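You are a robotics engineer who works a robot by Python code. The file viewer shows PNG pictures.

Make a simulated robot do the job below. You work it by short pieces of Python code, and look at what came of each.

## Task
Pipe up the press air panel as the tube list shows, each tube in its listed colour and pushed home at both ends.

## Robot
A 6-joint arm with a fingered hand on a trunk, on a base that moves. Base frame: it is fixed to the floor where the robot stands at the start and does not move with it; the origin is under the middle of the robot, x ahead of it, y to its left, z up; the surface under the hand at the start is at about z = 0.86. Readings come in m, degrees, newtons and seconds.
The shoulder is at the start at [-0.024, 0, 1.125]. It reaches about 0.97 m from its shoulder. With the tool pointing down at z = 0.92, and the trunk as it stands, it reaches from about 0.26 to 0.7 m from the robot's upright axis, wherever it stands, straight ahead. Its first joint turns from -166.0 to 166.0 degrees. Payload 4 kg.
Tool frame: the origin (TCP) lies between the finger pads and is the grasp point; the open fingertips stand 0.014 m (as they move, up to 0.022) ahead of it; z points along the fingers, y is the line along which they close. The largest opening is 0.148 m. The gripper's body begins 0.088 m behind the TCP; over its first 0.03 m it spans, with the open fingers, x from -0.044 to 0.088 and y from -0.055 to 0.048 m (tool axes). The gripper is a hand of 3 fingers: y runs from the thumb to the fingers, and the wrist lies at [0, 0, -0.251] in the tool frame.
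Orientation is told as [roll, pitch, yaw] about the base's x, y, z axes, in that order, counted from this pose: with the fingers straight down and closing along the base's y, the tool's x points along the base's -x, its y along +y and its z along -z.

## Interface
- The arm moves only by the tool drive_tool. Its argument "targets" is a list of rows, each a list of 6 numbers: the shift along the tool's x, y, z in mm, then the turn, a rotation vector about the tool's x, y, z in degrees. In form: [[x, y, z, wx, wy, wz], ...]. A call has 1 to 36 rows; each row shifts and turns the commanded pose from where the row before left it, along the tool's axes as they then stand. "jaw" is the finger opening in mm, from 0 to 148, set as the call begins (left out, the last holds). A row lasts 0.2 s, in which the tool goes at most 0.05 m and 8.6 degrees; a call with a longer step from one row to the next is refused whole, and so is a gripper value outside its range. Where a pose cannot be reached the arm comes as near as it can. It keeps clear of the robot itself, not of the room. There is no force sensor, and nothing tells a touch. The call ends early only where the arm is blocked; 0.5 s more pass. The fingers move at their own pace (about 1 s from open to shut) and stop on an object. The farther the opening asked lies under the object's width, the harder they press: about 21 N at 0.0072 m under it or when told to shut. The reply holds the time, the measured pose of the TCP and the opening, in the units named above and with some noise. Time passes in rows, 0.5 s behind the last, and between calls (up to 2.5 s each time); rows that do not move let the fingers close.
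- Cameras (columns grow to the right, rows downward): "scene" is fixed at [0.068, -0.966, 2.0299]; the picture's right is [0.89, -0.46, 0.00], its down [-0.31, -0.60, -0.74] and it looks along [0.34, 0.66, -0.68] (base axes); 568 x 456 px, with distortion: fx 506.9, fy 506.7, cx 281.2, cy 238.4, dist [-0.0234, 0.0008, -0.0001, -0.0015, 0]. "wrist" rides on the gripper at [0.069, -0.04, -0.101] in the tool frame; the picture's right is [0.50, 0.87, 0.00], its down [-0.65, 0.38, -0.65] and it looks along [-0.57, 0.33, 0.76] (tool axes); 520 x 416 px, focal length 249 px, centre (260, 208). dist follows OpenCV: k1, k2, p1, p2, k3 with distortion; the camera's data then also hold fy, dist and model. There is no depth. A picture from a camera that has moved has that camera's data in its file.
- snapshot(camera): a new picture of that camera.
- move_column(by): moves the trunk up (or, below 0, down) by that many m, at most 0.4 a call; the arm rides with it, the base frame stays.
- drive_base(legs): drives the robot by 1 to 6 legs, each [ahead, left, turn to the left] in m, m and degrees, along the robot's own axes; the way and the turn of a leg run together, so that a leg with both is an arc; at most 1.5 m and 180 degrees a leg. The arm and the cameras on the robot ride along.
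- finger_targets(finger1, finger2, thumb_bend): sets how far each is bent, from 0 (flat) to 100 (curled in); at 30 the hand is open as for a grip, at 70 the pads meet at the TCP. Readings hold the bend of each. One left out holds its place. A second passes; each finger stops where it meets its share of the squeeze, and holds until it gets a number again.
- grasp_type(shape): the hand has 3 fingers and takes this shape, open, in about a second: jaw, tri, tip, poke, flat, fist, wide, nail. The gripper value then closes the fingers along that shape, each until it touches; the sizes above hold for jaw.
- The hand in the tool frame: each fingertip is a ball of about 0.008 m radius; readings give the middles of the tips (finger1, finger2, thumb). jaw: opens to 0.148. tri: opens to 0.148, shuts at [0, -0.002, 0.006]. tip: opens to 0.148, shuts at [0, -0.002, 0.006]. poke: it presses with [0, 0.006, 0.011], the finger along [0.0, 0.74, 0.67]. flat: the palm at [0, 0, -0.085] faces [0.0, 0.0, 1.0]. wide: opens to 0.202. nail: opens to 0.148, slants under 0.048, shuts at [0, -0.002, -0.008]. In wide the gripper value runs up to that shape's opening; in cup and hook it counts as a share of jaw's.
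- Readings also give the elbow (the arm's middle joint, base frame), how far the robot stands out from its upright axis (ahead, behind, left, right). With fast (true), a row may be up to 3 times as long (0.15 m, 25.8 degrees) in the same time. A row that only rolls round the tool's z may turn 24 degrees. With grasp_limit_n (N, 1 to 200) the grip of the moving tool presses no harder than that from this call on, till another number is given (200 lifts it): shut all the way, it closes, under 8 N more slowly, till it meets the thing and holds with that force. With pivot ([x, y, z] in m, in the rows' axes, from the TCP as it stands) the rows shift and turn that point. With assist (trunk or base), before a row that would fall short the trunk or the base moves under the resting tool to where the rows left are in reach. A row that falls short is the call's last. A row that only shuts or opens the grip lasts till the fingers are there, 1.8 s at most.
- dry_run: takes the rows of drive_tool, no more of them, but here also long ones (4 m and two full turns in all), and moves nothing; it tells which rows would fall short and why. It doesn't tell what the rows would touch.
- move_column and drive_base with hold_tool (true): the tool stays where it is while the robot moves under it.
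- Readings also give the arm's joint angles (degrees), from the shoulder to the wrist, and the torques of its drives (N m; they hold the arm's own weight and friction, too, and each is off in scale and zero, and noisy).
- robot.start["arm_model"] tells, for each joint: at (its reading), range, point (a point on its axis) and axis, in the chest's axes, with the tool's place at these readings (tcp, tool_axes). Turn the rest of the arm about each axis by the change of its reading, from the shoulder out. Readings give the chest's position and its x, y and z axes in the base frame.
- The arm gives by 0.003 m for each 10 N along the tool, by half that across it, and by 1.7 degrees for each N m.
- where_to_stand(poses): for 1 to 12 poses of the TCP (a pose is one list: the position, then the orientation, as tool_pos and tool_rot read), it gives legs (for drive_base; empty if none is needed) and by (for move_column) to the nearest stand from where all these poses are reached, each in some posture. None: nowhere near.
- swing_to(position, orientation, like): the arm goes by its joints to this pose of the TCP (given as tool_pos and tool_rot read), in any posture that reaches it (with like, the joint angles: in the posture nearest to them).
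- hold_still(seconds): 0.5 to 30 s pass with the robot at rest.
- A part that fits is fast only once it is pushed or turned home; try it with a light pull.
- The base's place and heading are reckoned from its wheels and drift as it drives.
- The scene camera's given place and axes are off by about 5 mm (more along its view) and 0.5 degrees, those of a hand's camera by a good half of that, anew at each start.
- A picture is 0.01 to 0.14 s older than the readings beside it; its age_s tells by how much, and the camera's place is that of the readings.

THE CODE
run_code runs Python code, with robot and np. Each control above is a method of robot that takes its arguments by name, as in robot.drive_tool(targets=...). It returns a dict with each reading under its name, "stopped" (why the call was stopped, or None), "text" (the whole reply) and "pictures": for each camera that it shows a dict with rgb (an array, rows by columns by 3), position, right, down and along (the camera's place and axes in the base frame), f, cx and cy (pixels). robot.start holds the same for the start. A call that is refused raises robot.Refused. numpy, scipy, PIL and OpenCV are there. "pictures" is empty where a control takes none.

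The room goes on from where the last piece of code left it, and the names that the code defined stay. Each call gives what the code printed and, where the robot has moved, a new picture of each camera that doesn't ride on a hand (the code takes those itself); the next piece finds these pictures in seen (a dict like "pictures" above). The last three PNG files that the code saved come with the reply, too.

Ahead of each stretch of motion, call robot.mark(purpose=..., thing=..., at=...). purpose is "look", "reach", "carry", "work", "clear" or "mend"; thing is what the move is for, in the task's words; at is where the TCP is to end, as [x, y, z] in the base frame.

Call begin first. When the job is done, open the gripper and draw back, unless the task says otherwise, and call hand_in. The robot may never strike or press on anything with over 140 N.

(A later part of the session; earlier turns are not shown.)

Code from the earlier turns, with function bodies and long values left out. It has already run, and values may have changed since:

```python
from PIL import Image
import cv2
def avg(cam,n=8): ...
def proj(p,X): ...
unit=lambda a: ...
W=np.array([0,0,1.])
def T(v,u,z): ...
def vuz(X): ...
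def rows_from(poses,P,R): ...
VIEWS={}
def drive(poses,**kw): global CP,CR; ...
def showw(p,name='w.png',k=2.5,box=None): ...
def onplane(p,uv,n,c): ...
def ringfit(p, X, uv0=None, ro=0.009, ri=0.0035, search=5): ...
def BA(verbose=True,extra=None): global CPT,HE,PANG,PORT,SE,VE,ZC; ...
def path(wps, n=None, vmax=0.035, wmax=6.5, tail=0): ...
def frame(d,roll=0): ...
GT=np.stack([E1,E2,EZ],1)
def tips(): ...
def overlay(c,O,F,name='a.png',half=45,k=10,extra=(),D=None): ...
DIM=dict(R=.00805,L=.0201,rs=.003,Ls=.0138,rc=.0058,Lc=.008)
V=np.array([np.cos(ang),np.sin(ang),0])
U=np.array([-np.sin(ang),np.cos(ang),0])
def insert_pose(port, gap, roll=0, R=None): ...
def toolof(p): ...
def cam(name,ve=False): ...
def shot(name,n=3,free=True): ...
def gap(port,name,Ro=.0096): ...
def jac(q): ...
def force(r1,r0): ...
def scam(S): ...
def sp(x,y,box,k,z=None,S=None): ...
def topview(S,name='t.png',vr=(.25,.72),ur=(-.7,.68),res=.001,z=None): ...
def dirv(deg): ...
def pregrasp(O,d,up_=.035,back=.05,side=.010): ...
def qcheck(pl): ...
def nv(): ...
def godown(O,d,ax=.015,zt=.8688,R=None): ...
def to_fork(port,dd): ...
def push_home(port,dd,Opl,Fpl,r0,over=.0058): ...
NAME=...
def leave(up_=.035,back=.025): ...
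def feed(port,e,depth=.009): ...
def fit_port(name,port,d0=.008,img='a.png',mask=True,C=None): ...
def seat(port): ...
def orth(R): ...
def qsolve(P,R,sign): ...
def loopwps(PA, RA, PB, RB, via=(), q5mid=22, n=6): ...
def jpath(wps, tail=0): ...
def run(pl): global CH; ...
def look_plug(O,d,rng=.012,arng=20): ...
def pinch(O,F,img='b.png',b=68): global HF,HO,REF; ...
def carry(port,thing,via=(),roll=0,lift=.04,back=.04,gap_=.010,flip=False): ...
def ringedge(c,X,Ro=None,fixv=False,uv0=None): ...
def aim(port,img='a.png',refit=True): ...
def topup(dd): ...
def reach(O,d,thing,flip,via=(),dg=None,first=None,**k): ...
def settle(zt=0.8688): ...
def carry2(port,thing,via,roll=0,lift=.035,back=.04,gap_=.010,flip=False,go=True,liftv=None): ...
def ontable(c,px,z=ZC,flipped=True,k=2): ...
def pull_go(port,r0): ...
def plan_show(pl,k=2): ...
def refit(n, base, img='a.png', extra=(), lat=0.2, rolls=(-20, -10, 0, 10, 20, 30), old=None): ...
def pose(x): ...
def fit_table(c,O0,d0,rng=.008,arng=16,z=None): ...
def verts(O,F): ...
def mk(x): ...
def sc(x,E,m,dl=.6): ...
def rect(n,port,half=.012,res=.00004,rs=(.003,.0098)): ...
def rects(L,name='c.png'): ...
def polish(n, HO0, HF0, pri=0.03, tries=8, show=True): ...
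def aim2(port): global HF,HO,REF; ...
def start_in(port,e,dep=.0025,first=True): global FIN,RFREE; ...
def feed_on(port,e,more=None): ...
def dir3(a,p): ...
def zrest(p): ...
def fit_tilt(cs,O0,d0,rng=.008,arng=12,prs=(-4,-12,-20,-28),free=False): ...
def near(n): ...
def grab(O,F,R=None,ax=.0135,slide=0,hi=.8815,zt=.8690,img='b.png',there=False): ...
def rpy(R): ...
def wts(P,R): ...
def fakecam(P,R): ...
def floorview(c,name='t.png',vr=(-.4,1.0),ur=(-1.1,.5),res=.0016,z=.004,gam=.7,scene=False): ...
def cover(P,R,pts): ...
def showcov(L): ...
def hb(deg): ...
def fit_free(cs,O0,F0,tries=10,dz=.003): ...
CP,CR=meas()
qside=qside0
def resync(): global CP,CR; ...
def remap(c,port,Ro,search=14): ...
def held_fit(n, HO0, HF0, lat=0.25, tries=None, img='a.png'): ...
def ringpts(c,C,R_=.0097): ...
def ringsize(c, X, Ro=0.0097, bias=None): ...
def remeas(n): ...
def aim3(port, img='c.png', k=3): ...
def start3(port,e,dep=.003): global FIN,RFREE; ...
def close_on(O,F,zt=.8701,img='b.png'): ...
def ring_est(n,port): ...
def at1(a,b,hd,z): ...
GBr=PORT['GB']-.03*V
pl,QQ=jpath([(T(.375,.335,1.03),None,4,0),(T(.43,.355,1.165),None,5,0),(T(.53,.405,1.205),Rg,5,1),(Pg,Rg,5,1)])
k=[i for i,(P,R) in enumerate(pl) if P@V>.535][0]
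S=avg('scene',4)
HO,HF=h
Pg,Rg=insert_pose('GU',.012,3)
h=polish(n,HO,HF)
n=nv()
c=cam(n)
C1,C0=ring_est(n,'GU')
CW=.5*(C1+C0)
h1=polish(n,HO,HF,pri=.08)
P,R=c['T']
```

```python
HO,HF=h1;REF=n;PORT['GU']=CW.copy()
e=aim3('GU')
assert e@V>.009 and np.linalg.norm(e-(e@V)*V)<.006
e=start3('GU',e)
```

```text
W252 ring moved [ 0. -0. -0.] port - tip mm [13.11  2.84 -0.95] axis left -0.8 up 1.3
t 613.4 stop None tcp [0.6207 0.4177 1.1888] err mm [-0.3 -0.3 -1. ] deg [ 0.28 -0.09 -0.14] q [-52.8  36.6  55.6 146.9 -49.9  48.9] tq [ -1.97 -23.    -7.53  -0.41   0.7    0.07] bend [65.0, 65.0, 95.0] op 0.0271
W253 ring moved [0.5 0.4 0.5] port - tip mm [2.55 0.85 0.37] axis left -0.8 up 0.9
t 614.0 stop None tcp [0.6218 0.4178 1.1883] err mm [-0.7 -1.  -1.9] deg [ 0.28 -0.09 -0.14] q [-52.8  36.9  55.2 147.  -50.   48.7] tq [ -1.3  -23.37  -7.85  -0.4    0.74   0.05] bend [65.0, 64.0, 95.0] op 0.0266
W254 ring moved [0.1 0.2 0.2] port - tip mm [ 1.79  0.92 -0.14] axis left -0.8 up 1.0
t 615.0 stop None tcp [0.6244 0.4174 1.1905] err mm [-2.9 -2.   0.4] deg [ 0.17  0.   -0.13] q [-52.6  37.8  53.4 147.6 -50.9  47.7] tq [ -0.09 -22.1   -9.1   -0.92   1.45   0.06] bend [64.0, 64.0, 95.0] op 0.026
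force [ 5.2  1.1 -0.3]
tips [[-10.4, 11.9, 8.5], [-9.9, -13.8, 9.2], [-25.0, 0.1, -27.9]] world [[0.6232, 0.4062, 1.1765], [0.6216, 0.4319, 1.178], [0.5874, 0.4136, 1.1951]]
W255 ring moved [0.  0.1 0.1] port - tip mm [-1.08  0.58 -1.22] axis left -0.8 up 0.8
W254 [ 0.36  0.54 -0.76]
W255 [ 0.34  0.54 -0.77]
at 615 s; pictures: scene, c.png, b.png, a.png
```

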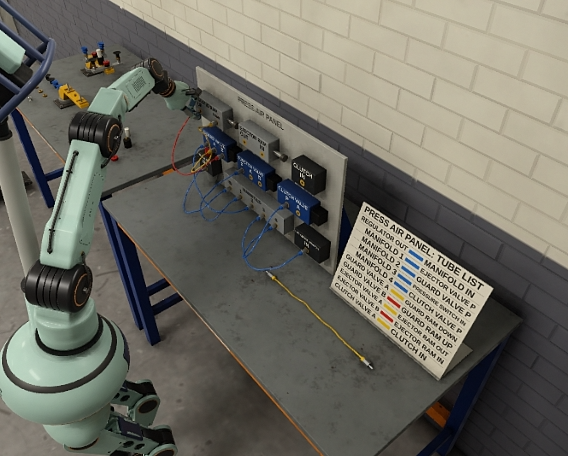

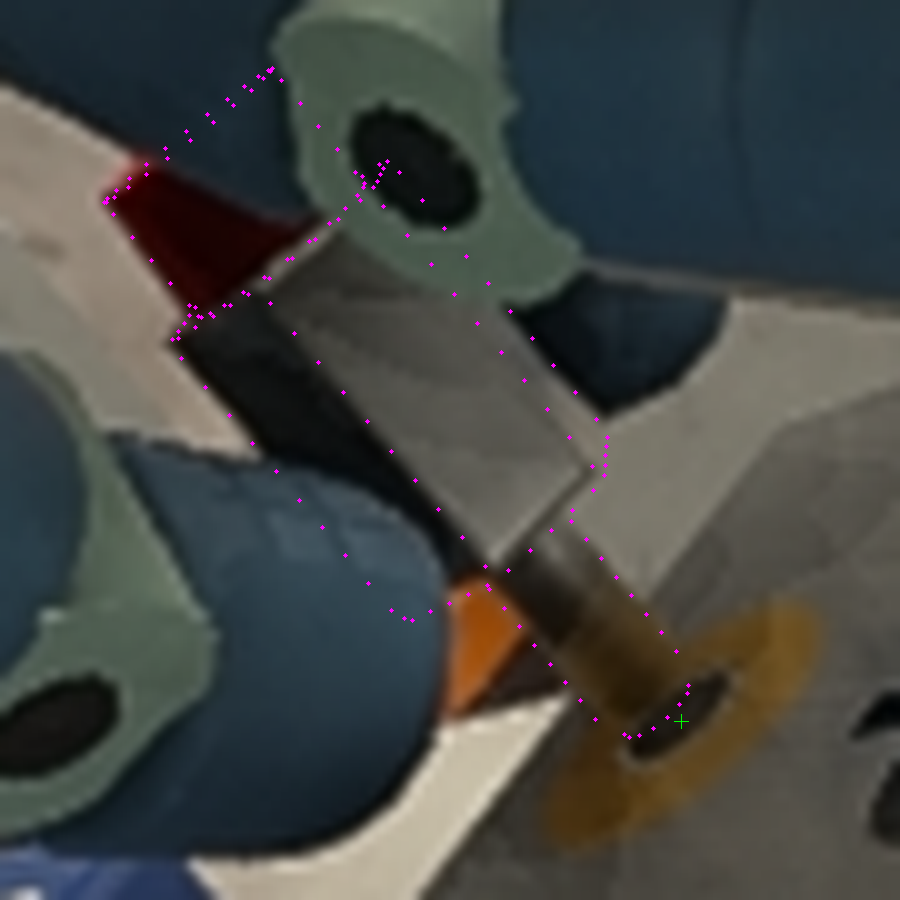

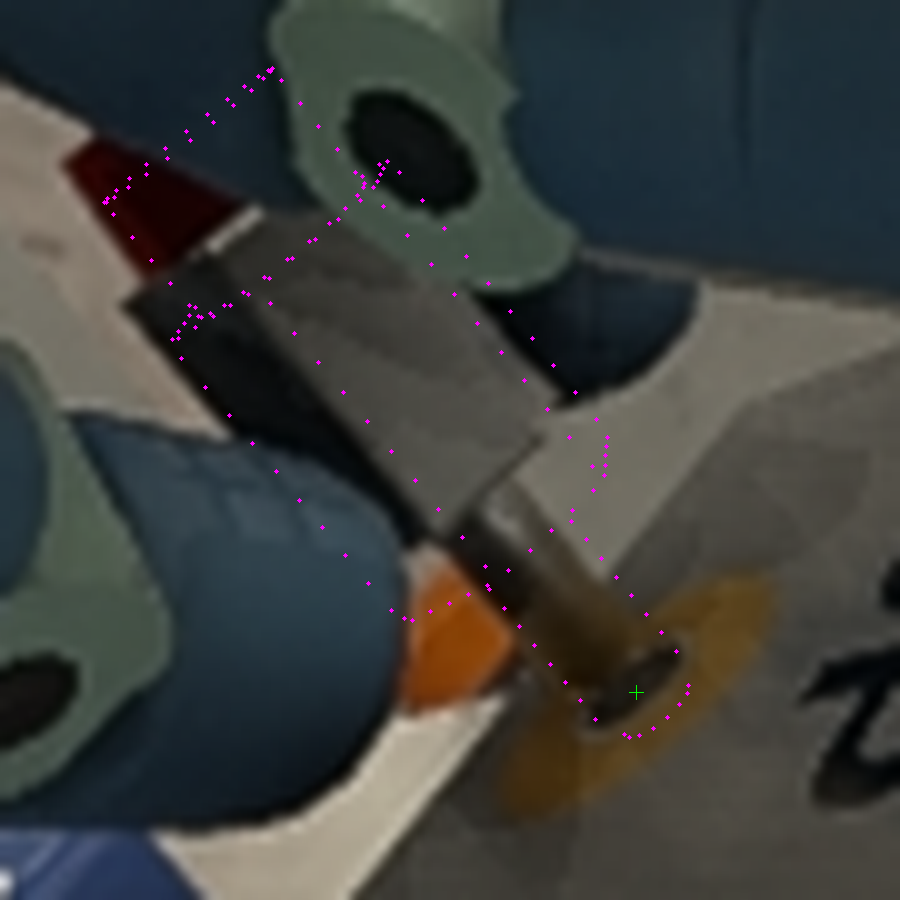

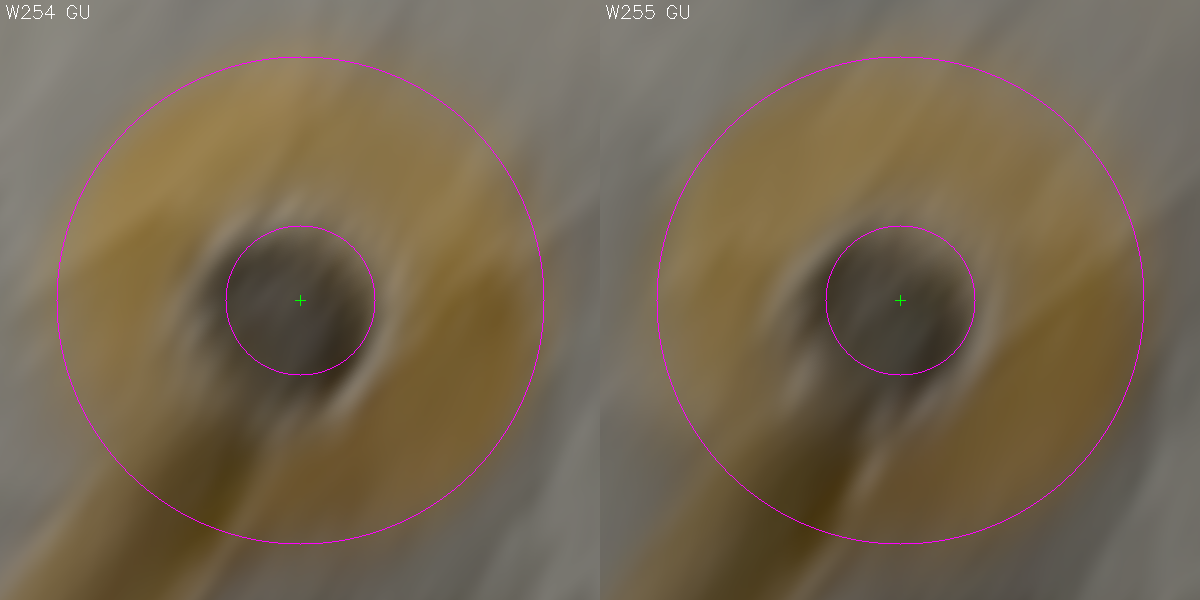

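```python
n=nv();shot(n,10,free=False);c=cam(n);P,R=c['T']
hh=polish(n,HO+R.T@(-.0024*V),HF,pri=.08)
tip=P+R@(hh[0]+.0138*hh[1][:,0]);C1=ringedge(c,CW)[0];r=unit(C1-c['position'])
Cc=c['position']+r*((tip-c['position'])@V/(r@V))
print('ring if tip on face, minus CW',np.round(vuz(Cc-CW)*1000,1),'ring-tip',np.round(vuz(Cc-tip)*1000,2))
Cw=c['position']+r*((CW-c['position'])@r);print('ring(CW dist)-tip',np.round(vuz(Cw-tip)*1000,2))
ring_est(n,'GU')
overlay(c,P+R@hh[0],R@hh[1],'a.png',extra=[C1])
for m in('W253','W254'):
    c2=cam(m);P2,R2=c2['T'];h2=polish(m,HO,HF,pri=.08,show=False);t2=P2+R2@(h2[0]+.0138*h2[1][:,0]);C2=ringedge(c2,CW)[0];r2=unit(C2-c2['position']);Cw=c2['position']+r2*((CW-c2['position'])@r2)
    print(m,np.round((h2[0]+.0138*h2[1][:,0])@GT*1000,1),np.round(vuz(Cw-t2)*1000,2),np.round(np.array(c2['r']['fingertips'])@GT*1000,1).tolist())
print(DIM)
```

```text
7.72 pitch 10.1 yaw -6.3 [-4.2 -0.9  2.3] [ 2.2  0.2 22.2]
 7.67 pitch 9.6 yaw -6.1 [-4.2 -0.9  2.3] [ 2.1  0.1 22.3]
 7.49 pitch 12.2 yaw -7.8 [-4.3 -0.2  1.1] [ 3.4  1.4 20.7]
 7.37 pitch 7.0 yaw -4.7 [-4.5 -0.9  2.3] [ 1.7 -0.3 23. ]
ring if tip on face, minus CW [-2.  -3.1  4.6] ring-tip [ 0.   -3.72  6.51]
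ring(CW dist)-tip [ 2.01 -0.54  1.96]
los [ 0.34  0.54 -0.77] plane [-0.   0.1  0.1] size [-0.2 -0.1  0.5] free blur 0.26 [ 0.4  0.8 -1. ] 107
W253 [ 6.2  1.1 22.2] [2.53 0.48 1.03] [[-8.1, 12.6, 8.3], [-7.3, -13.9, 7.7], [-24.7, 0.4, -27.8]]
W254 [ 6.1  1.  22.1] [1.96 0.48 0.51] [[-8.1, 12.6, 8.3], [-7.3, -13.9, 7.7], [-23.8, 0.3, -28.0]]
{'R': 0.00805, 'L': 0.0201, 'rs': 0.003, 'Ls': 0.0138, 'rc': 0.0058, 'Lc': 0.008}
at 615 s; pictures: a.png
```

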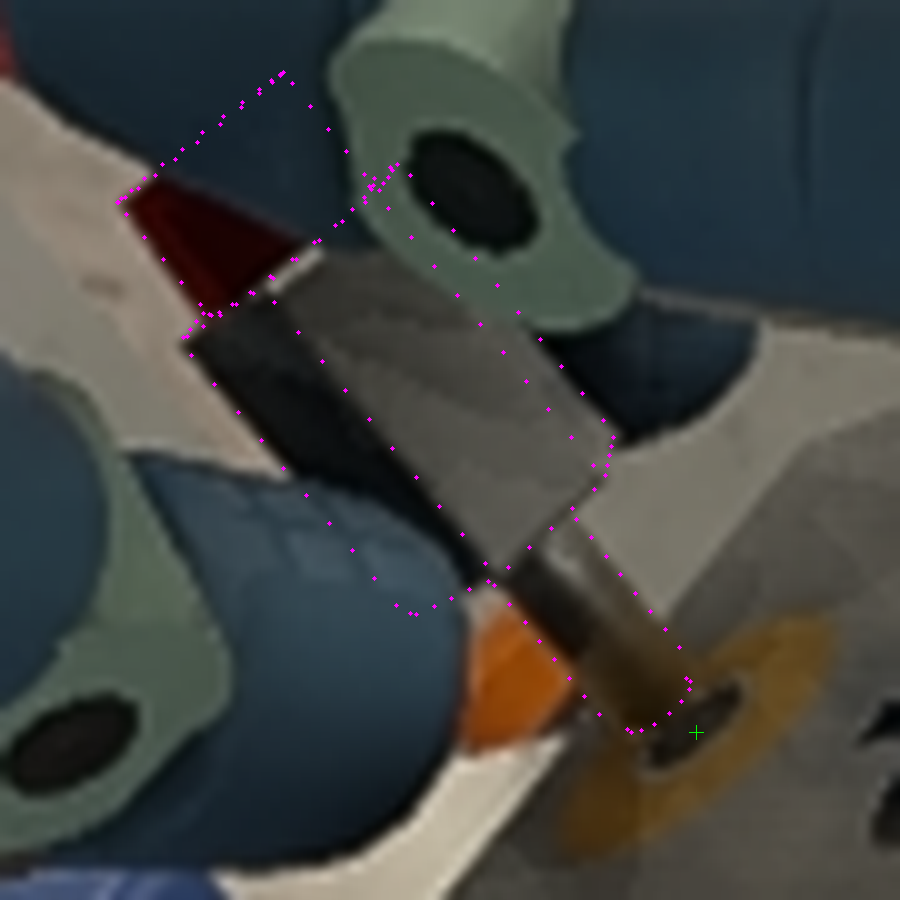

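```python
rows=[]
for k,p in VIEWS.items():
    if 'r' not in p or 'raw' not in p: continue
    P,R=p['raw'];t=np.array(p['r']['fingertips'])@GT*1000;mid=P+R@np.mean(p['r']['fingertips'][:2],0)
    d={q:vuz(PORT[q]-mid) for q in PORT};q=min(d,key=lambda q:np.linalg.norm(d[q]))
    if np.linalg.norm(d[q])<.045 and 22<t[0,1]-t[1,1]<28 : print(k,q,'t',round(p['r']['time']),np.round(d[q]*1000,1),np.round(t[:2],1).tolist())
```

```text
W25 MI t 55 [32.8 -4.6 -4. ] [[-5.0, 12.5, 8.2], [-5.5, -13.5, 7.3]]
W26 MI t 56 [20.7 -4.9 -5.8] [[-5.0, 11.9, 7.1], [-5.7, -13.3, 7.8]]
W29 MI t 60 [38.6 -4.4  0.3] [[-6.7, 12.3, 4.8], [-6.2, -12.8, 6.5]]
W39 RO t 81 [42.  -6.  -2.2] [[-4.4, 12.5, 7.6], [-8.5, -13.6, 8.0]]
W40 RO t 82 [33.4 -3.3 -4.2] [[-4.4, 12.5, 7.6], [-8.5, -13.6, 8.0]]
W41 RO t 83 [27.7 -3.  -3.8] [[-6.0, 12.3, 6.8], [-8.7, -13.3, 7.9]]
W48 M1 t 102 [42.6 -3.  -4.6] [[-8.2, 13.5, 9.0], [-7.8, -12.2, 7.7]]
W49 M1 t 103 [37.  -3.3 -6.8] [[-8.2, 13.5, 9.0], [-7.8, -12.2, 7.7]]
W50 M1 t 104 [24.4 -2.5 -7.3] [[-8.4, 11.9, 7.2], [-8.4, -11.3, 8.0]]
W58 EP t 126 [36.  -4.2 -6.1] [[-6.0, 12.9, 7.6], [-7.9, -12.2, 7.0]]
W59 EP t 127 [30.4 -2.8 -6.4] [[-6.7, 13.4, 8.2], [-7.8, -11.5, 6.6]]
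W70 M2 t 158 [43.  -1.6 -1.2] [[-9.0, 15.5, 9.0], [-7.6, -12.1, 8.3]]
W71 M2 t 159 [34.4 -5.1 -3. ] [[-9.0, 15.5, 9.0], [-7.6, -12.1, 8.3]]
W72 M2 t 160 [25.8 -3.6 -2.5] [[-10.3, 15.0, 7.7], [-9.0, -12.0, 7.9]]
W86 GP t 198 [37.9 -1.7 -3.8] [[-11.3, 14.2, 8.9], [-7.3, -12.3, 7.8]]
W91 GP t 212 [44.4 -3.9 -3. ] [[-6.7, 12.0, 7.8], [-7.4, -13.7, 9.1]]
W93 GP t 213 [37.  -4.4 -4.6] [[-6.7, 12.0, 7.8], [-7.4, -13.7, 9.1]]
W94 GP t 214 [29.7 -3.9 -2.6] [[-6.7, 12.0, 7.8], [-7.4, -13.7, 9.1]]
W95 GP t 214 [26.1 -3.5 -3. ] [[-7.3, 12.4, 7.7], [-8.2, -14.2, 9.5]]
W104 M3 t 245 [40.  -2.9 -5.2] [[-6.1, 12.1, 5.7], [-10.3, -14.7, 6.2]]
W105 M3 t 246 [31.3 -4.2 -4.6] [[-6.1, 12.1, 5.7], [-10.3, -14.7, 6.2]]
W106 M3 t 246 [28.4 -4.8 -5.2] [[-6.1, 12.1, 5.7], [-10.3, -14.7, 6.2]]
W107 M3 t 248 [21.5 -1.8 -4.2] [[-5.8, 14.4, 8.0], [-11.3, -11.1, 5.6]]
W116 PS t 273 [44.1 -2.6 -0.1] [[-10.9, 14.6, 8.8], [-11.1, -11.4, 8.2]]
W117 PS t 273 [44.1 -2.6 -0.1] [[-10.9, 14.6, 8.8], [-11.1, -11.4, 8.2]]
W118 PS t 273 [44.1 -2.6 -0.1] [[-10.9, 14.6, 8.8], [-11.1, -11.4, 8.2]]
W119 PS t 274 [34.9 -6.4 -1.2] [[-10.9, 14.6, 8.8], [-11.1, -11.4, 8.2]]
W120 PS t 274 [34.9 -6.4 -1.2] [[-10.9, 14.6, 8.8], [-11.1, -11.4, 8.2]]
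W121 PS t 274 [34.9 -6.4 -1.2] [[-10.9, 14.6, 8.8], [-11.1, -11.4, 8.2]]
W122 PS t 274 [34.9 -6.4 -1.2] [[-10.9, 14.6, 8.8], [-11.1, -11.4, 8.2]]
W123 PS t 274 [34.9 -6.4 -1.2] [[-10.9, 14.6, 8.8], [-11.1, -11.4, 8.2]]
W124 PS t 274 [33.7 -5.3 -2.9] [[-10.9, 14.6, 8.8], [-11.1, -11.4, 8.2]]
W125 PS t 275 [31.7 -4.4 -1.3] [[-12.7, 13.6, 8.9], [-13.4, -12.6, 8.2]]
W126 PS t 275 [31.7 -4.4 -1.3] [[-12.7, 13.6, 8.9], [-13.4, -12.6, 8.2]]
W127 PS t 276 [32.4 -4.4 -3.6] [[-12.7, 13.6, 8.9], [-13.2, -13.2, 8.9]]
W128 PS t 276 [32.4 -4.4 -3.6] [[-12.7, 13.6, 8.9], [-13.2, -13.2, 8.9]]
W129 PS t 277 [30.8 -4.2 -2.6] [[-13.2, 14.3, 9.8], [-13.2, -13.2, 8.9]]
W130 PS t 278 [24.3 -3.6 -4.5] [[-12.8, 14.4, 9.4], [-12.8, -11.6, 8.9]]
W137 M4 t 300 [42.5 -2.5  0.7] [[-10.2, 15.5, 8.8], [-9.5, -11.8, 7.5]]
W138 M4 t 300 [42.5 -2.5  0.7] [[-10.2, 15.5, 8.8], [-9.5, -11.8, 7.5]]
W139 M4 t 301 [31.2 -4.6 -3.6] [[-10.2, 15.5, 8.8], [-9.5, -11.8, 7.5]]
W140 M4 t 302 [28.7 -3.1 -4.5] [[-11.9, 15.2, 8.7], [-10.7, -12.5, 7.9]]
W141 M4 t 303 [25.2 -4.4 -2.9] [[-12.5, 14.7, 8.3], [-11.8, -11.9, 7.8]]
W142 M4 t 303 [25.2 -4.4 -3. ] [[-12.5, 14.7, 8.3], [-11.8, -11.9, 7.8]]
W143 M4 t 304 [24.6 -4.7 -5.1] [[-12.5, 14.7, 8.3], [-11.8, -11.9, 7.8]]
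W150 CP t 326 [39.2 -5.  -1.6] [[-8.0, 13.4, 9.3], [-7.7, -14.3, 9.2]]
W151 CP t 326 [39.2 -5.  -1.6] [[-8.0, 13.4, 9.3], [-7.7, -14.3, 9.2]]
W152 CP t 327 [35.3 -7.5 -3. ] [[-8.0, 13.4, 9.3], [-7.7, -14.3, 9.2]]
W153 CP t 328 [29.4 -4.9 -1.9] [[-8.0, 13.4, 9.3], [-7.7, -14.3, 9.2]]
W162 GA t 356 [42.9 -5.7 -2.3] [[-5.9, 13.2, 8.4], [-6.3, -14.0, 8.8]]
W163 GA t 356 [42.9 -5.7 -2.3] [[-5.9, 13.2, 8.4], [-6.3, -14.0, 8.8]]
W164 GA t 358 [33.7 -4.6 -1.3] [[-5.9, 13.2, 8.4], [-6.3, -14.0, 8.8]]
W165 GA t 358 [27.8 -4.8 -0.9] [[-5.9, 13.2, 8.4], [-6.3, -14.0, 8.8]]
W166 GA t 360 [26.3 -3.8 -1.2] [[-6.3, 13.5, 8.3], [-9.1, -13.4, 7.5]]
W173 GD t 383 [41.3 -7.2 -1. ] [[-6.4, 13.6, 7.8], [-7.0, -12.2, 8.1]]
W174 GD t 383 [41.3 -7.2 -1. ] [[-6.4, 13.6, 7.8], [-7.0, -12.2, 8.1]]
W175 GD t 384 [34.5 -3.8 -2.7] [[-6.4, 13.6, 7.8], [-7.0, -12.2, 8.1]]
W176 GD t 384 [31.4 -5.1 -3.7] [[-6.9, 13.4, 8.2], [-7.0, -12.2, 8.1]]
W177 GD t 385 [25.6 -4.3 -3.4] [[-6.9, 13.4, 8.2], [-8.0, -11.5, 7.9]]
W184 GB t 409 [42.1 -3.6 -2.9] [[-8.1, 12.8, 9.4], [-5.8, -11.5, 7.9]]
W185 GB t 409 [42.1 -3.6 -2.9] [[-8.1, 12.8, 9.4], [-5.8, -11.5, 7.9]]
W186 GB t 409 [42.1 -3.6 -2.9] [[-8.1, 12.8, 9.4], [-5.8, -11.5, 7.9]]
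W187 GB t 409 [42.1 -3.6 -2.9] [[-8.1, 12.8, 9.4], [-5.8, -11.5, 7.9]]
W188 GB t 409 [42.1 -3.6 -2.9] [[-8.1, 12.8, 9.4], [-5.8, -11.5, 7.9]]
W189 GB t 412 [29.8 -4.  -3.1] [[-8.1, 12.8, 9.4], [-5.8, -11.5, 7.9]]
W190 GB t 414 [27.2 -3.2 -3. ] [[-8.1, 12.8, 9.4], [-6.9, -11.9, 8.3]]
W191 GB t 414 [24.6 -2.2 -4.6] [[-9.6, 13.5, 8.9], [-7.1, -11.4, 8.4]]
W192 GB t 414 [24.6 -2.2 -4.6] [[-9.6, 13.5, 8.9], [-7.1, -11.4, 8.4]]
W193 GB t 415 [25.7 -2.8 -3.5] [[-8.9, 12.7, 8.8], [-6.2, -10.8, 7.8]]
W194 GB t 415 [25.7 -2.8 -3.5] [[-8.9, 12.7, 8.8], [-6.2, -10.8, 7.8]]
W226 GB t 563 [37.6  3.6 -2.9] [[-11.0, 12.9, 6.8], [-5.1, -12.7, 5.3]]
W227 GB t 563 [37.6  3.6 -2.9] [[-11.0, 12.9, 6.8], [-5.1, -12.7, 5.3]]
W228 GB t 563 [37.6  3.6 -2.9] [[-11.0, 12.9, 6.8], [-5.1, -12.7, 5.3]]
W229 GB t 565 [28.5  1.5 -3.6] [[-11.0, 12.9, 6.8], [-5.1, -12.7, 5.3]]
W230 GB t 566 [27.4  0.9 -3.3] [[-12.4, 12.9, 6.8], [-4.2, -13.0, 4.4]]
W231 GB t 567 [25.8  2.1 -4. ] [[-12.7, 12.0, 6.8], [-4.7, -12.8, 5.3]]
W232 GB t 568 [20.6  1.6 -3.9] [[-14.4, 12.5, 6.9], [-4.7, -12.8, 5.3]]
W250 GU t 612 [32.9  0.7 -1.3] [[-8.1, 12.6, 8.3], [-7.3, -13.9, 7.7]]
W251 GU t 612 [32.9  0.7 -1.3] [[-8.1, 12.6, 8.3], [-7.3, -13.9, 7.7]]
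W252 GU t 612 [32.9  0.7 -1.3] [[-8.1, 12.6, 8.3], [-7.3, -13.9, 7.7]]
W253 GU t 613 [21.8 -0.5 -1.2] [[-8.1, 12.6, 8.3], [-7.3, -13.9, 7.7]]
W254 GU t 614 [22.1  0.2 -2. ] [[-8.1, 12.6, 8.3], [-7.3, -13.9, 7.7]]
W255 GU t 615 [20.4 -1.   0.4] [[-10.4, 11.9, 8.5], [-9.9, -13.8, 9.2]]
W256 GU t 615 [20.4 -1.   0.4] [[-10.4, 11.9, 8.5], [-9.9, -13.8, 9.2]]
at 615 s; pictures: none, as the robot has not moved
```

```python
import io,contextlib
def quiet(f,*a,**k):
    with contextlib.redirect_stdout(io.StringIO()): return f(*a,**k)
def rel(m,port,h):
    c2=cam(m);P2,R2=c2['T'];h2=polish(m,*h,pri=.08,tries=4,show=False);t2=P2+R2@(h2[0]+.0138*h2[1][:,0])
    X=PORT[port];uv=ringfit(c2,X,None,search=14)[0];C1=ringedge(c2,onplane(c2,uv,V,X@V))[0];C0=ringsize(c2,C1,bias=.1,Ro=.0097)[0];r2=unit(C0-c2['position'])
    mid=P2+R2@np.mean(c2['r']['fingertips'][:2],0)
    print(m,port,'ring(size)-tip',np.round(vuz(C0-t2)*1000,1),'if on face',np.round(vuz(C0-t2-r2*((C0-t2)@V/(r2@V)))*1000,1),'los',np.round(vuz(r2),2),'pinch',np.round((mid-P2-R2@h2[0])@frame(R2@h2[1][:,0])*1000,1),'axis',np.round(np.degrees(vuz(R2@h2[1][:,0])[1:]),1))
    return h2
import time;t0=time.time()
for port,seq in(('PS',['W118','W123','W124','W126','W128','W129']),('GB',['W188','W189','W190','W192','W194'])):
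    h_=quiet(held_fit,seq[0],HO,HF)
    for m in seq: h_=rel(m,port,h_)
print(time.time()-t0)
h_=(HO,HF)
for m in('W251','W253','W254'): h_=rel(m,'GU',h_)
rel('W256','GU',hh);
```

```text
W118 PS ring(size)-tip [12.5  3.  -0.6] if on face [-0.  -6.9 14.6] los [ 0.57  0.45 -0.69] pinch [-15.2  -0.1   1.6] axis [-1.7  5.2]
W123 PS ring(size)-tip [ 3.5 -0.1 -0.7] if on face [ 0. -3.  4.] los [ 0.53  0.45 -0.72] pinch [-15.2  -0.4   2.1] axis [-0.9  3.8]
W124 PS ring(size)-tip [ 2.5  1.4 -4.1] if on face [ 0.  -0.7 -0.6] los [ 0.52  0.45 -0.73] pinch [-15.1  -0.2   1.7] axis [-1.2  4. ]
W126 PS ring(size)-tip [ 0.3 -0.2 -1. ] if on face [-0.  -0.5 -0.6] los [ 0.5   0.46 -0.73] pinch [-14.9   0.2   2.3] axis [1.6 4.6]
W128 PS ring(size)-tip [ 0.5  0.7 -1.6] if on face [ 0.   0.2 -0.8] los [ 0.5   0.46 -0.73] pinch [-15.9  -0.2   3.2] axis [0.2 2.8]
W129 PS ring(size)-tip [-2.   1.7 -1.2] if on face [ 0.   3.7 -4.2] los [ 0.49  0.47 -0.74] pinch [-15.8  -0.5   3.2] axis [0.5 3. ]
W188 GB ring(size)-tip [12.4  0.1  0. ] if on face [  0.  -13.6   8.7] los [ 0.61  0.67 -0.43] pinch [-13.8  -4.5   5.5] axis [-4.6  3.8]
W189 GB ring(size)-tip [ 0.  -0.4  0.7] if on face [ 0.  -0.5  0.7] los [ 0.56  0.7  -0.44] pinch [-13.9  -4.8   5.6] axis [-5.1  4. ]
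W190 GB ring(size)-tip [-2.  -0.3  0. ] if on face [-0.   2.4 -1.7] los [ 0.54  0.71 -0.45] pinch [-13.2  -4.    5.3] axis [-3.1  3.2]
W192 GB ring(size)-tip [-4.9  0.2 -0.7] if on face [-0.   7.2 -5.2] los [ 0.51  0.72 -0.47] pinch [-12.3  -3.8   5.4] axis [-2.1  4.5]
W194 GB ring(size)-tip [-1.9 -1.5  0.5] if on face [ 0.   1.1 -1.1] los [ 0.53  0.72 -0.45] pinch [-11.7  -5.4   7. ] axis [-1.2  6.4]
36.107704639434814
W251 GU ring(size)-tip [12.8  2.5 -0.4] if on face [ -0.  -13.3  21.6] los [ 0.43  0.53 -0.74] pinch [-6.  -0.1  1.4] axis [-1.   1.5]
W253 GU ring(size)-tip [ 1.9 -0.3  1.9] if on face [ 0.  -3.   5.7] los [ 0.37  0.54 -0.76] pinch [-6.1 -0.4  1.8] axis [-1.1  1. ]
W254 GU ring(size)-tip [ 1.2 -0.5  1.7] if on face [-0.  -2.3  4.3] los [ 0.36  0.54 -0.76] pinch [-5.8 -0.5  1.9] axis [-1.   1.5]
W256 GU ring(size)-tip [ 1.8 -0.8  2.4] if on face [-0.  -3.7  6.4] los [ 0.34  0.54 -0.77] pinch [-4.2 -1.   2.2] axis [-0.9  0.5]
at 615 s; pictures: none, as the robot has not moved
```

```python
for port,seq in(('M4',['W138','W139','W140','W142']),('GA',['W163','W164','W165']),('GD',['W174','W175','W176']),('GB',['W228','W229','W230','W231'])):
    h_=quiet(held_fit,seq[0],HO,HF)
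    for m in seq: h_=rel(m,port,h_)
```

```text
W138 M4 ring(size)-tip [14.2  3.5  2.5] if on face [ -0.  -10.8  16.8] los [ 0.57  0.58 -0.58] pinch [-13.3  -1.4   3.1] axis [0.3 0.2]
W139 M4 ring(size)-tip [ 1.8  0.7 -2.1] if on face [-0.  -1.4  0.1] los [ 0.52  0.58 -0.63] pinch [-13.2  -1.3   2.9] axis [-0.1  0.4]
W140 M4 ring(size)-tip [-1.4 -0.1 -0.9] if on face [ 0.   1.6 -2.6] los [ 0.5   0.59 -0.64] pinch [-14.4  -1.7   3.2] axis [ 0.3 -1.4]
W142 M4 ring(size)-tip [-3.9  0.2 -0.1] if on face [-0.   5.1 -5.4] los [ 0.48  0.59 -0.65] pinch [-13.7  -1.4   3.4] axis [ 0.2 -1.2]
W163 GA ring(size)-tip [11.9 -0.1 -4.1] if on face [-0.  -8.4  9.3] los [ 0.6   0.42 -0.68] pinch [-14.8  -0.3   2.7] axis [-0.5  5.1]
W164 GA ring(size)-tip [ 2.5  1.  -2.1] if on face [ 0.  -0.9  1. ] los [ 0.56  0.45 -0.7 ] pinch [-14.6  -0.    2.5] axis [-0.2  5. ]
W165 GA ring(size)-tip [-2.1 -0.4 -0.5] if on face [-0.   1.3 -3.2] los [ 0.54  0.45 -0.71] pinch [-14.2  -0.3   2.6] axis [1.5 4.4]
W174 GD ring(size)-tip [10.9 -1.6 -1.1] if on face [ 0.  -5.8 13. ] los [ 0.6   0.23 -0.77] pinch [-16.    0.5   3.5] axis [ 0.4 -1.1]
W175 GD ring(size)-tip [ 2.5  0.6 -1.9] if on face [-0.  -0.5  1.6] los [ 0.56  0.25 -0.79] pinch [-16.3   0.4   4. ] axis [ 0.2 -0.5]
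W176 GD ring(size)-tip [-1.6 -0.3  0.9] if on face [-0.   0.5 -1.4] los [ 0.54  0.25 -0.8 ] pinch [-15.9   0.4   4.3] axis [ 0.9 -3.4]
W228 GB ring(size)-tip [ 8.   2.5 -0.3] if on face [-0.  -8.8 12.9] los [ 0.42  0.59 -0.69] pinch [-15.2  -1.    2.9] axis [ 0.7 -1.1]
W229 GB ring(size)-tip [-0.1  0.6 -0.1] if on face [-0.   0.7 -0.3] los [ 0.38  0.6  -0.71] pinch [-15.3  -1.2   3.3] axis [ 1.  -0.8]
W230 GB ring(size)-tip [-1.8  1.7 -2.8] if on face [ 0.   4.7 -6.4] los [ 0.36  0.59 -0.72] pinch [-15.3  -1.4   3.5] axis [-3.3  2.5]
W231 GB ring(size)-tip [-3.5  0.4 -0.9] if on face [-0.   6.6 -8.4] los [ 0.34  0.6  -0.72] pinch [-14.7  -2.8   4.7] axis [-0.8  0.5]
at 615 s; pictures: none, as the robot has not moved
```

```python
c=cam('W256');los=unit(CW-c['position']);CW=CW-.0033*los;PORT['GU']=CW.copy();print(np.round(vuz(CW),4),{k:np.round(vuz(v),4).tolist() for k,v in PORT.items() if k[0]=='G'})
robot.mark(purpose='mend',thing='red tube at GUARD RAM UP: line the stem up again',at=[float(x) for x in CP-.008*V])
RFREE=drive([(CP-.004*V,CR),(CP-.0075*V-.001*U+.001*W,CR),(CP-.008*V-.0022*U+.0025*W,CR)]);tips()
n=nv();shot(n,8,free=False);c=cam(n)
h=polish(n,HO+CR.T@(-.001*V),HF,pri=.08);HO,HF=h;REF=n
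ring_est(n,'GU')
e=aim3('GU','a.png')
Image.fromarray(np.hstack([rect('W256','GU'),rect(n,'GU')])).save('b.png')
```

```text
[0.641  0.4183 1.1791] {'GD': [0.6414, 0.3186, 1.1812], 'GP': [0.6414, 0.3977, 1.0606], 'GA': [0.6413, 0.3484, 1.0605], 'GB': [0.6408, 0.3007, 1.0599], 'GU': [0.641, 0.4183, 1.1791]}
t 615.9 stop None tcp [0.6177 0.4164 1.193 ] err mm [-1.6 -0.8  0.4] deg [ 0.28 -0.09 -0.04] q [-53.   36.   56.1 146.8 -50.   49. ] tq [ -2.31 -22.49  -8.52  -0.26   0.56   0.02] bend [65.0, 64.0, 94.0] op 0.0265
tips [[-9.3, 13.8, 8.6], [-8.5, -13.8, 7.5], [-25.0, 0.1, -27.9]] world [[0.6176, 0.4034, 1.1795], [0.6149, 0.4307, 1.1827], [0.5808, 0.4125, 1.1976]]
 8.10 pitch 9.6 yaw -5.4 [-5.3 -1.2  2.2] [ 4.2  0.6 22.1]
 8.10 pitch 9.5 yaw -5.3 [-5.2 -1.2  2.1] [ 4.3  0.6 22. ]
 8.10 pitch 9.6 yaw -5.3 [-5.3 -1.2  2.2] [ 4.2  0.6 22.1]
 8.09 pitch 9.7 yaw -5.4 [-5.3 -1.3  2.3] [ 4.2  0.5 22.2]
los [ 0.37  0.53 -0.76] plane [-0.  -0.5  0.9] size [ 1.3  1.2 -1.8] free blur 0.24 [ 2.   2.2 -3.2] 120
W258 ring moved [ 0.4 -0.   0.2] port - tip mm [ 5.87 -0.6   0.36] axis left -0.0 up 0.4
W256 [ 0.34  0.54 -0.77]
W257 [ 0.37  0.53 -0.76]
at 616 s; pictures: scene, a.png, b.png
```

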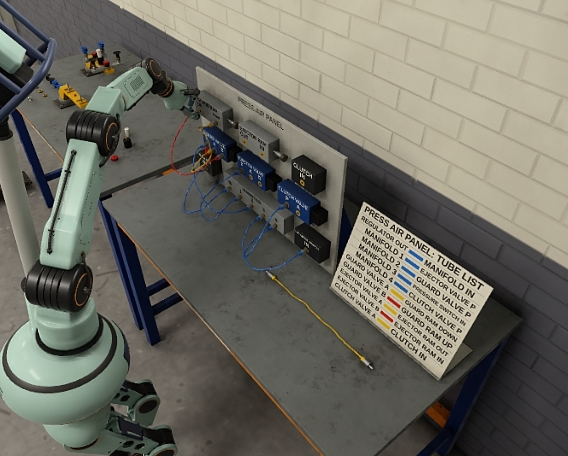

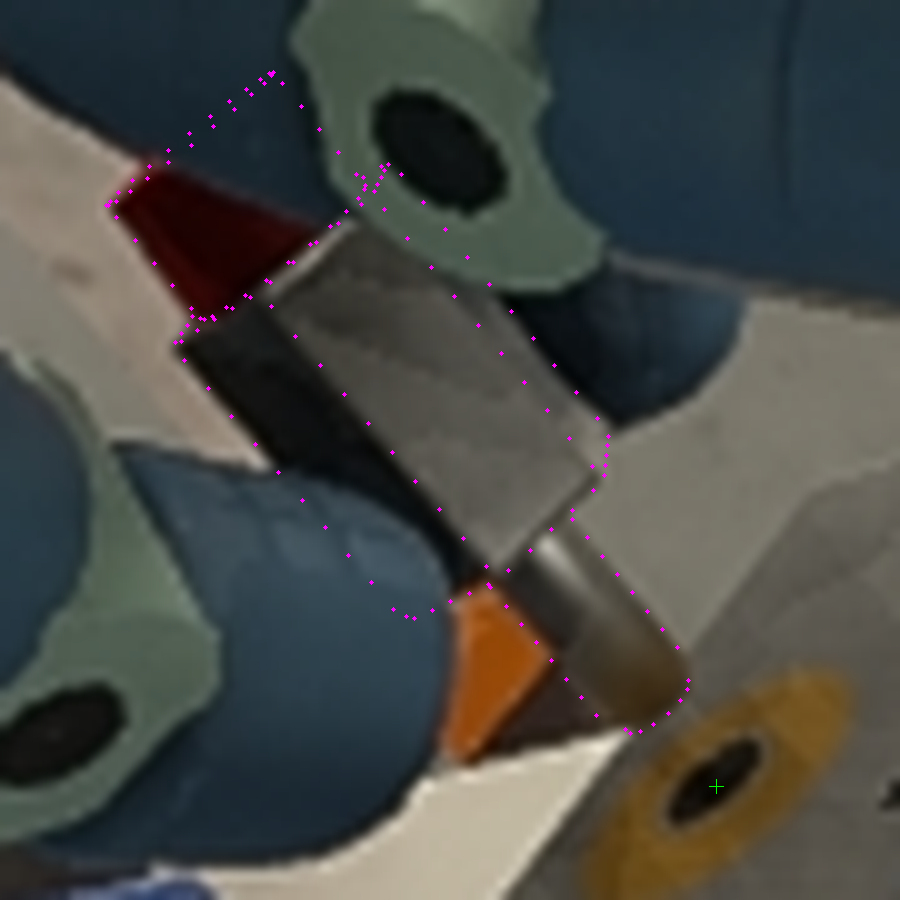

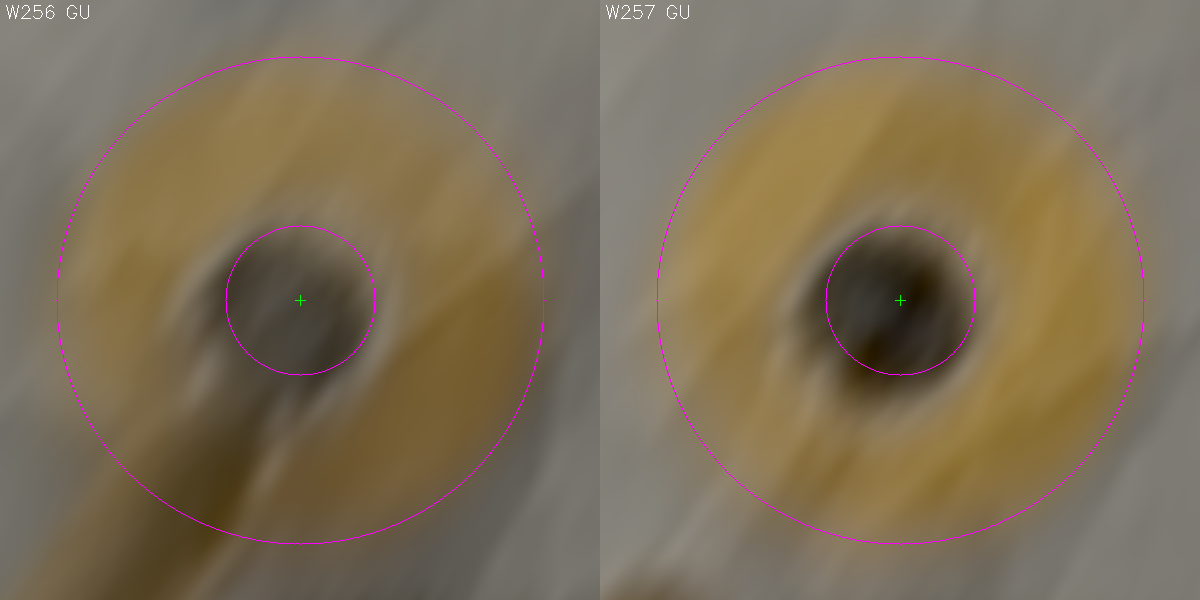

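```python
CW=CW+.0004*los
robot.mark(purpose='work',thing='push the tube home in '+NAME['GU'],at=[float(x) for x in CP+.012*V])
RFREE=drive([(CP+k*(.0037*V-.0004*U+.0005*W),CR) for k in(.4,.75,1)]);tips()
n=nv();shot(n,6,free=False);h_=rel(n,'GU',(HO,HF));HO,HF=h_
e=aim3('GU','a.png')
```

```text
t 616.8 stop None tcp [0.6239 0.418  1.1926] err mm [ 0.9  1.1 -0.5] deg [ 0.19 -0.2  -0.05] q [-52.7  37.1  54.2 147.4 -50.7  48. ] tq [ -1.66 -23.09  -7.91  -0.5    0.84   0.15] bend [65.0, 64.0, 95.0] op 0.0263
tips [[-9.6, 13.5, 8.5], [-8.5, -13.8, 7.5], [-24.3, 0.0, -28.0]] world [[0.6235, 0.4052, 1.1791], [0.6211, 0.4322, 1.1822], [0.5874, 0.4142, 1.1977]]
W259 GU ring(size)-tip [ 1.4  0.3 -1.5] if on face [-0.  -1.9  1.7] los [ 0.34  0.53 -0.77] pinch [-5.3 -1.   1.9] axis [-0.6  0.7]
W260 ring moved [0.7 0.7 0.8] port - tip mm [ 0.52 -1.14  0.72] axis left -0.6 up 0.7
at 617 s; pictures: scene, a.png
```

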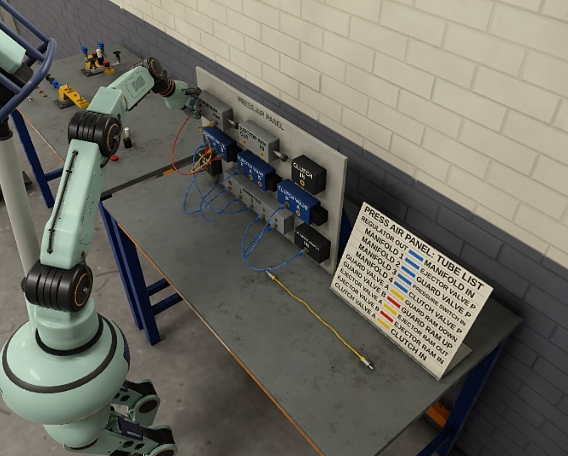

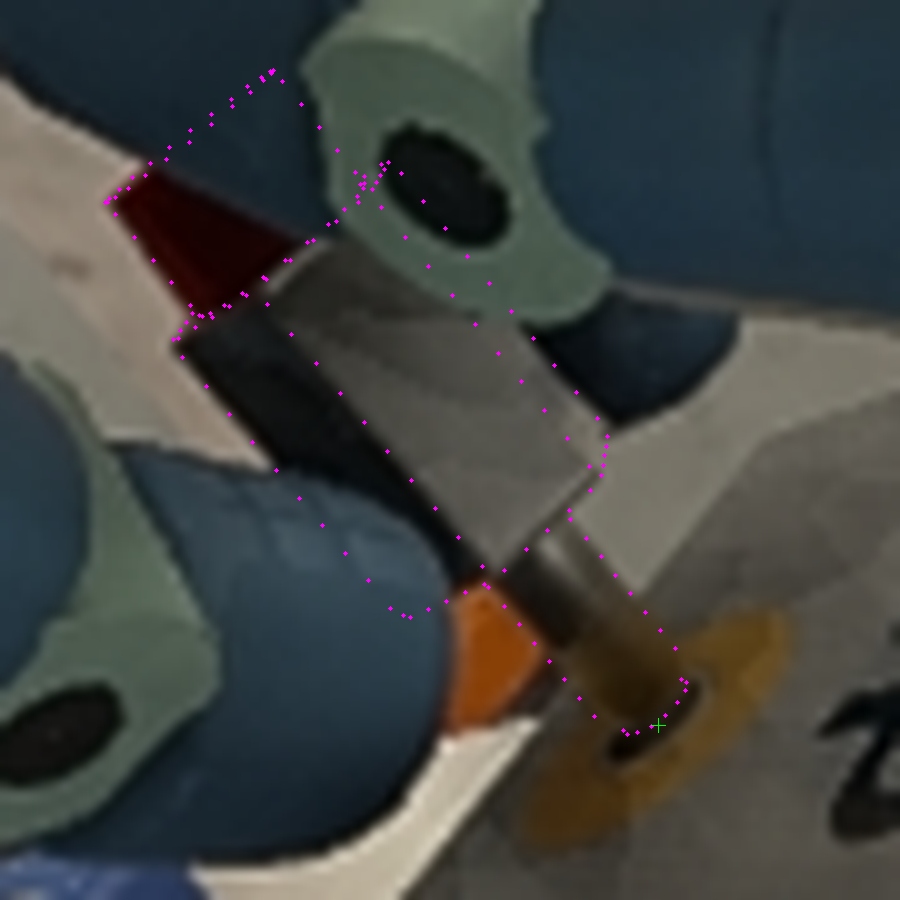

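```python
r=drive([(CP-.0007*U*min(1,2*k)+.0003*W*k+k*.0036*V,CR) for k in(.3,.65,1)]);print('force',np.round(force(r,RFREE),1));tips()
n=nv();shot(n,6,free=False);h_=rel(n,'GU',(HO,HF))
e=aim3('GU','a.png')
Image.fromarray(np.hstack([rect('W259','GU'),rect(n,'GU')])).save('b.png')
```

```text
t 617.6 stop None tcp [0.6255 0.4157 1.1943] err mm [-1.2 -0.4  0.9] deg [ 0.25  0.21 -0.12] q [-52.4  37.4  53.3 148.  -51.   47.3] tq [  0.78 -22.66  -8.92  -1.06   1.31   0.07] bend [65.0, 64.0, 95.0] op 0.0255
force [ 5.1 -0.2 -0.4]
tips [[-10.4, 12.3, 8.3], [-10.0, -14.0, 7.8], [-24.6, -0.2, -28.2]] world [[0.6241, 0.4041, 1.1805], [0.6216, 0.4302, 1.1828], [0.5886, 0.4121, 1.1996]]
W261 GU ring(size)-tip [ 1.   0.6 -1.3] if on face [-0.  -1.   1.1] los [ 0.33  0.54 -0.78] pinch [-4.8 -0.8  2.1] axis [-0.5  0.5]
W262 ring moved [0.4 0.1 0.2] port - tip mm [-0.66  0.71 -1.37] axis left -0.6 up 0.4
W259 [ 0.34  0.53 -0.77]
W261 [ 0.33  0.54 -0.78]
at 618 s; pictures: scene, a.png, b.png
```

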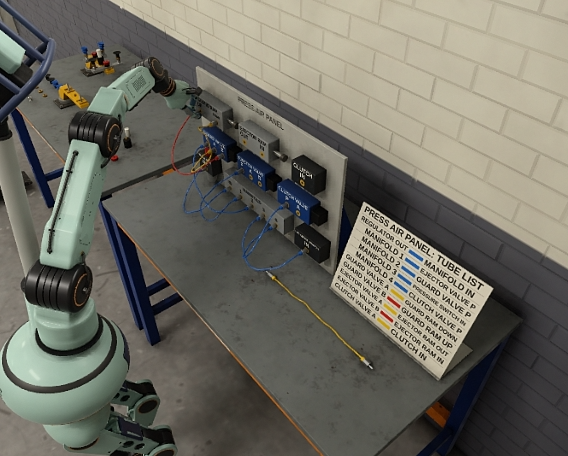

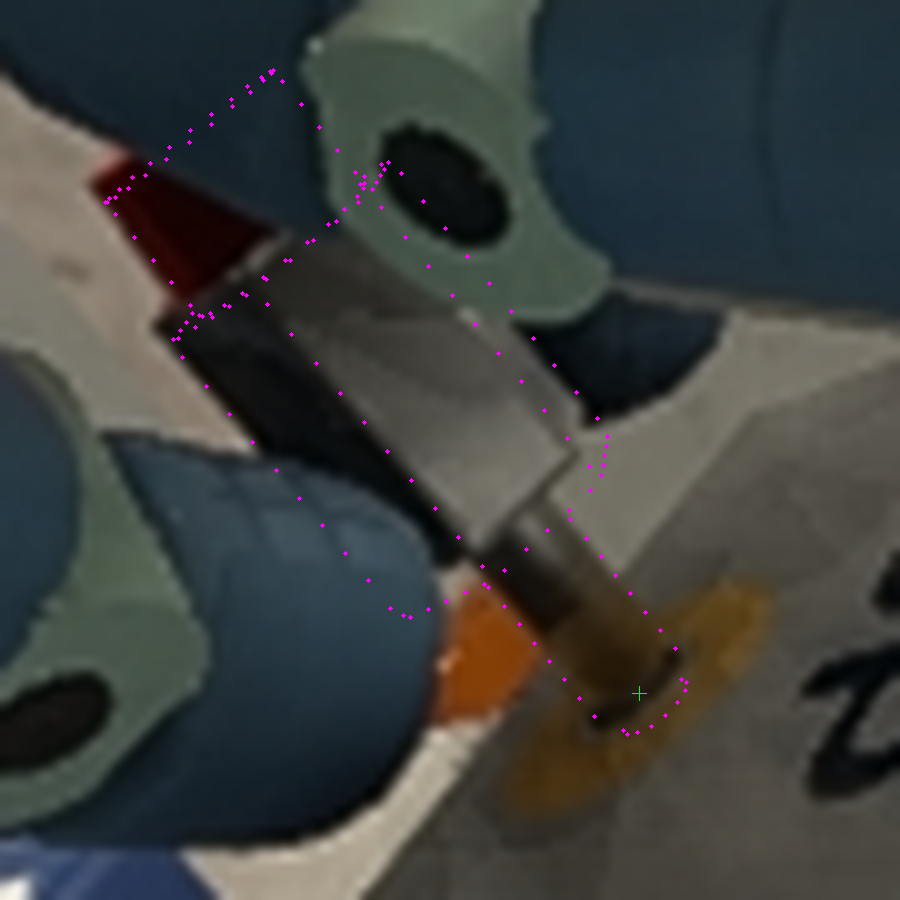

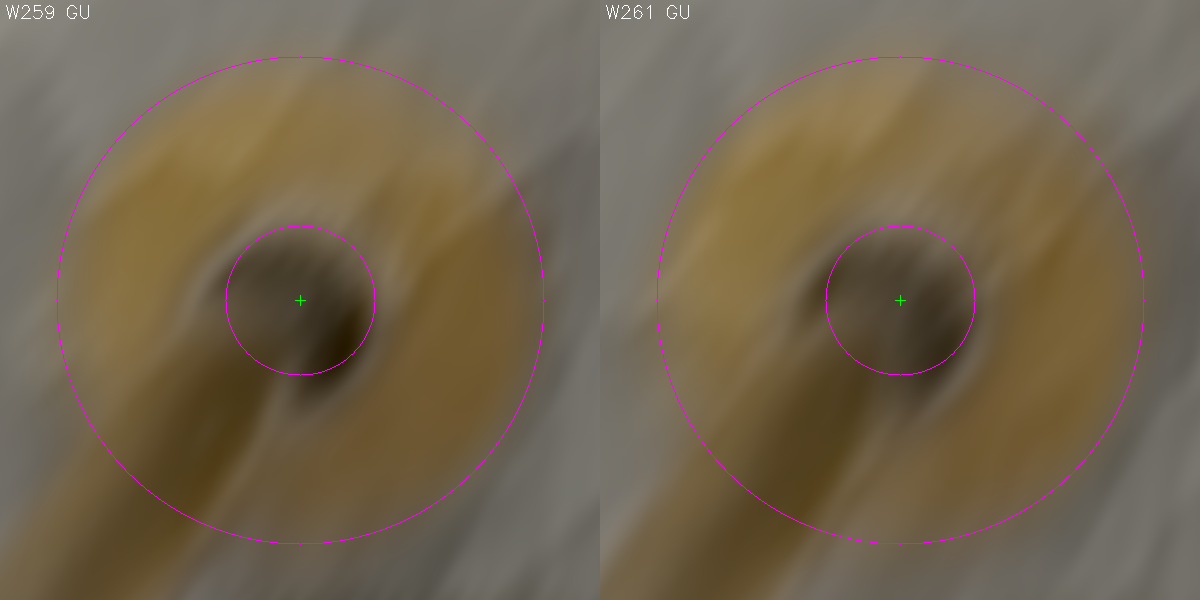

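```python
n=nv();shot(n,12,free=False);c=cam(n);P,R=c['T']
h2=polish(n,*h_,pri=.08)
tl=P+R@(h2[0]+.0138*h2[1][:,0]);tu=P+R@(HO+.0138*HF[:,0]);C1=ringedge(c,CW)[0];r_=unit(C1-c['position']);Cw=c['position']+r_*((CW-c['position'])@r_)
print('loaded-unloaded',np.round(vuz(tl-tu)*1000,2),'CW-loaded',np.round(vuz(Cw-tl)*1000,2),'on face',np.round(vuz(Cw-tl-r_*((Cw-tl)@V/(r_@V)))*1000,2))
ring_est(n,'GU')
def zoom(m,port='GU',k=24,half=18):
    c=cam(m);C=ringedge(c,PORT[port])[0];uv=proj(c,C[None])[0];a=np.arange(-half,half,1/k);xx,yy=np.meshgrid(uv[0]-a,uv[1]-a)
    im=cv2.remap(((c['rgb']/255)**.55*255).astype(np.float32),xx.astype(np.float32),yy.astype(np.float32),cv2.INTER_LANCZOS4);im=(im-im.min())/(np.percentile(im,99.5)-im.min())*255;im=im.clip(0,255).astype(np.uint8).copy();m_=len(a)//2
    cv2.drawMarker(im,(m_,m_),(0,255,0),cv2.MARKER_CROSS,10,1);cv2.putText(im,m+port,(5,18),0,.6,(255,255,255));return im
Image.fromarray(np.vstack([np.hstack([zoom(m,k=12) for m in('W256','W259',n)]),np.hstack([zoom('W229','GB',12),zoom('W230','GB',12),zoom('W231','GB',12)]),np.hstack([zoom('W126','PS',12),zoom('W128','PS',12),zoom('W129','PS',12)])])).save('a.png')
overlay(c,P+R@h2[0],R@h2[1],'b.png',extra=[C1])
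```

```text
7.83 pitch 11.0 yaw -6.8 [-4.9 -0.1  1. ] [ 3.6  1.3 20.5]
 7.77 pitch 11.1 yaw -6.7 [-4.8 -0.2  1.3] [ 3.5  1.2 20.6]
 7.76 pitch 11.3 yaw -6.8 [-4.9 -0.4  1.5] [ 3.4  1.1 20.8]
 7.75 pitch 9.1 yaw -5.2 [-4.7 -1.   2.5] [ 2.2 -0.1 22.1]
loaded-unloaded [-1.35  0.19 -0.51] CW-loaded [ 0.71  0.48 -0.88] on face [ 0.   -0.69  0.8 ]
los [ 0.33  0.54 -0.78] plane [-0.  -0.6  1.1] size [ 0.8  0.7 -0.9] free blur 0.32 [ 1.8  2.5 -3.4] 107
at 618 s; pictures: a.png, b.png
```

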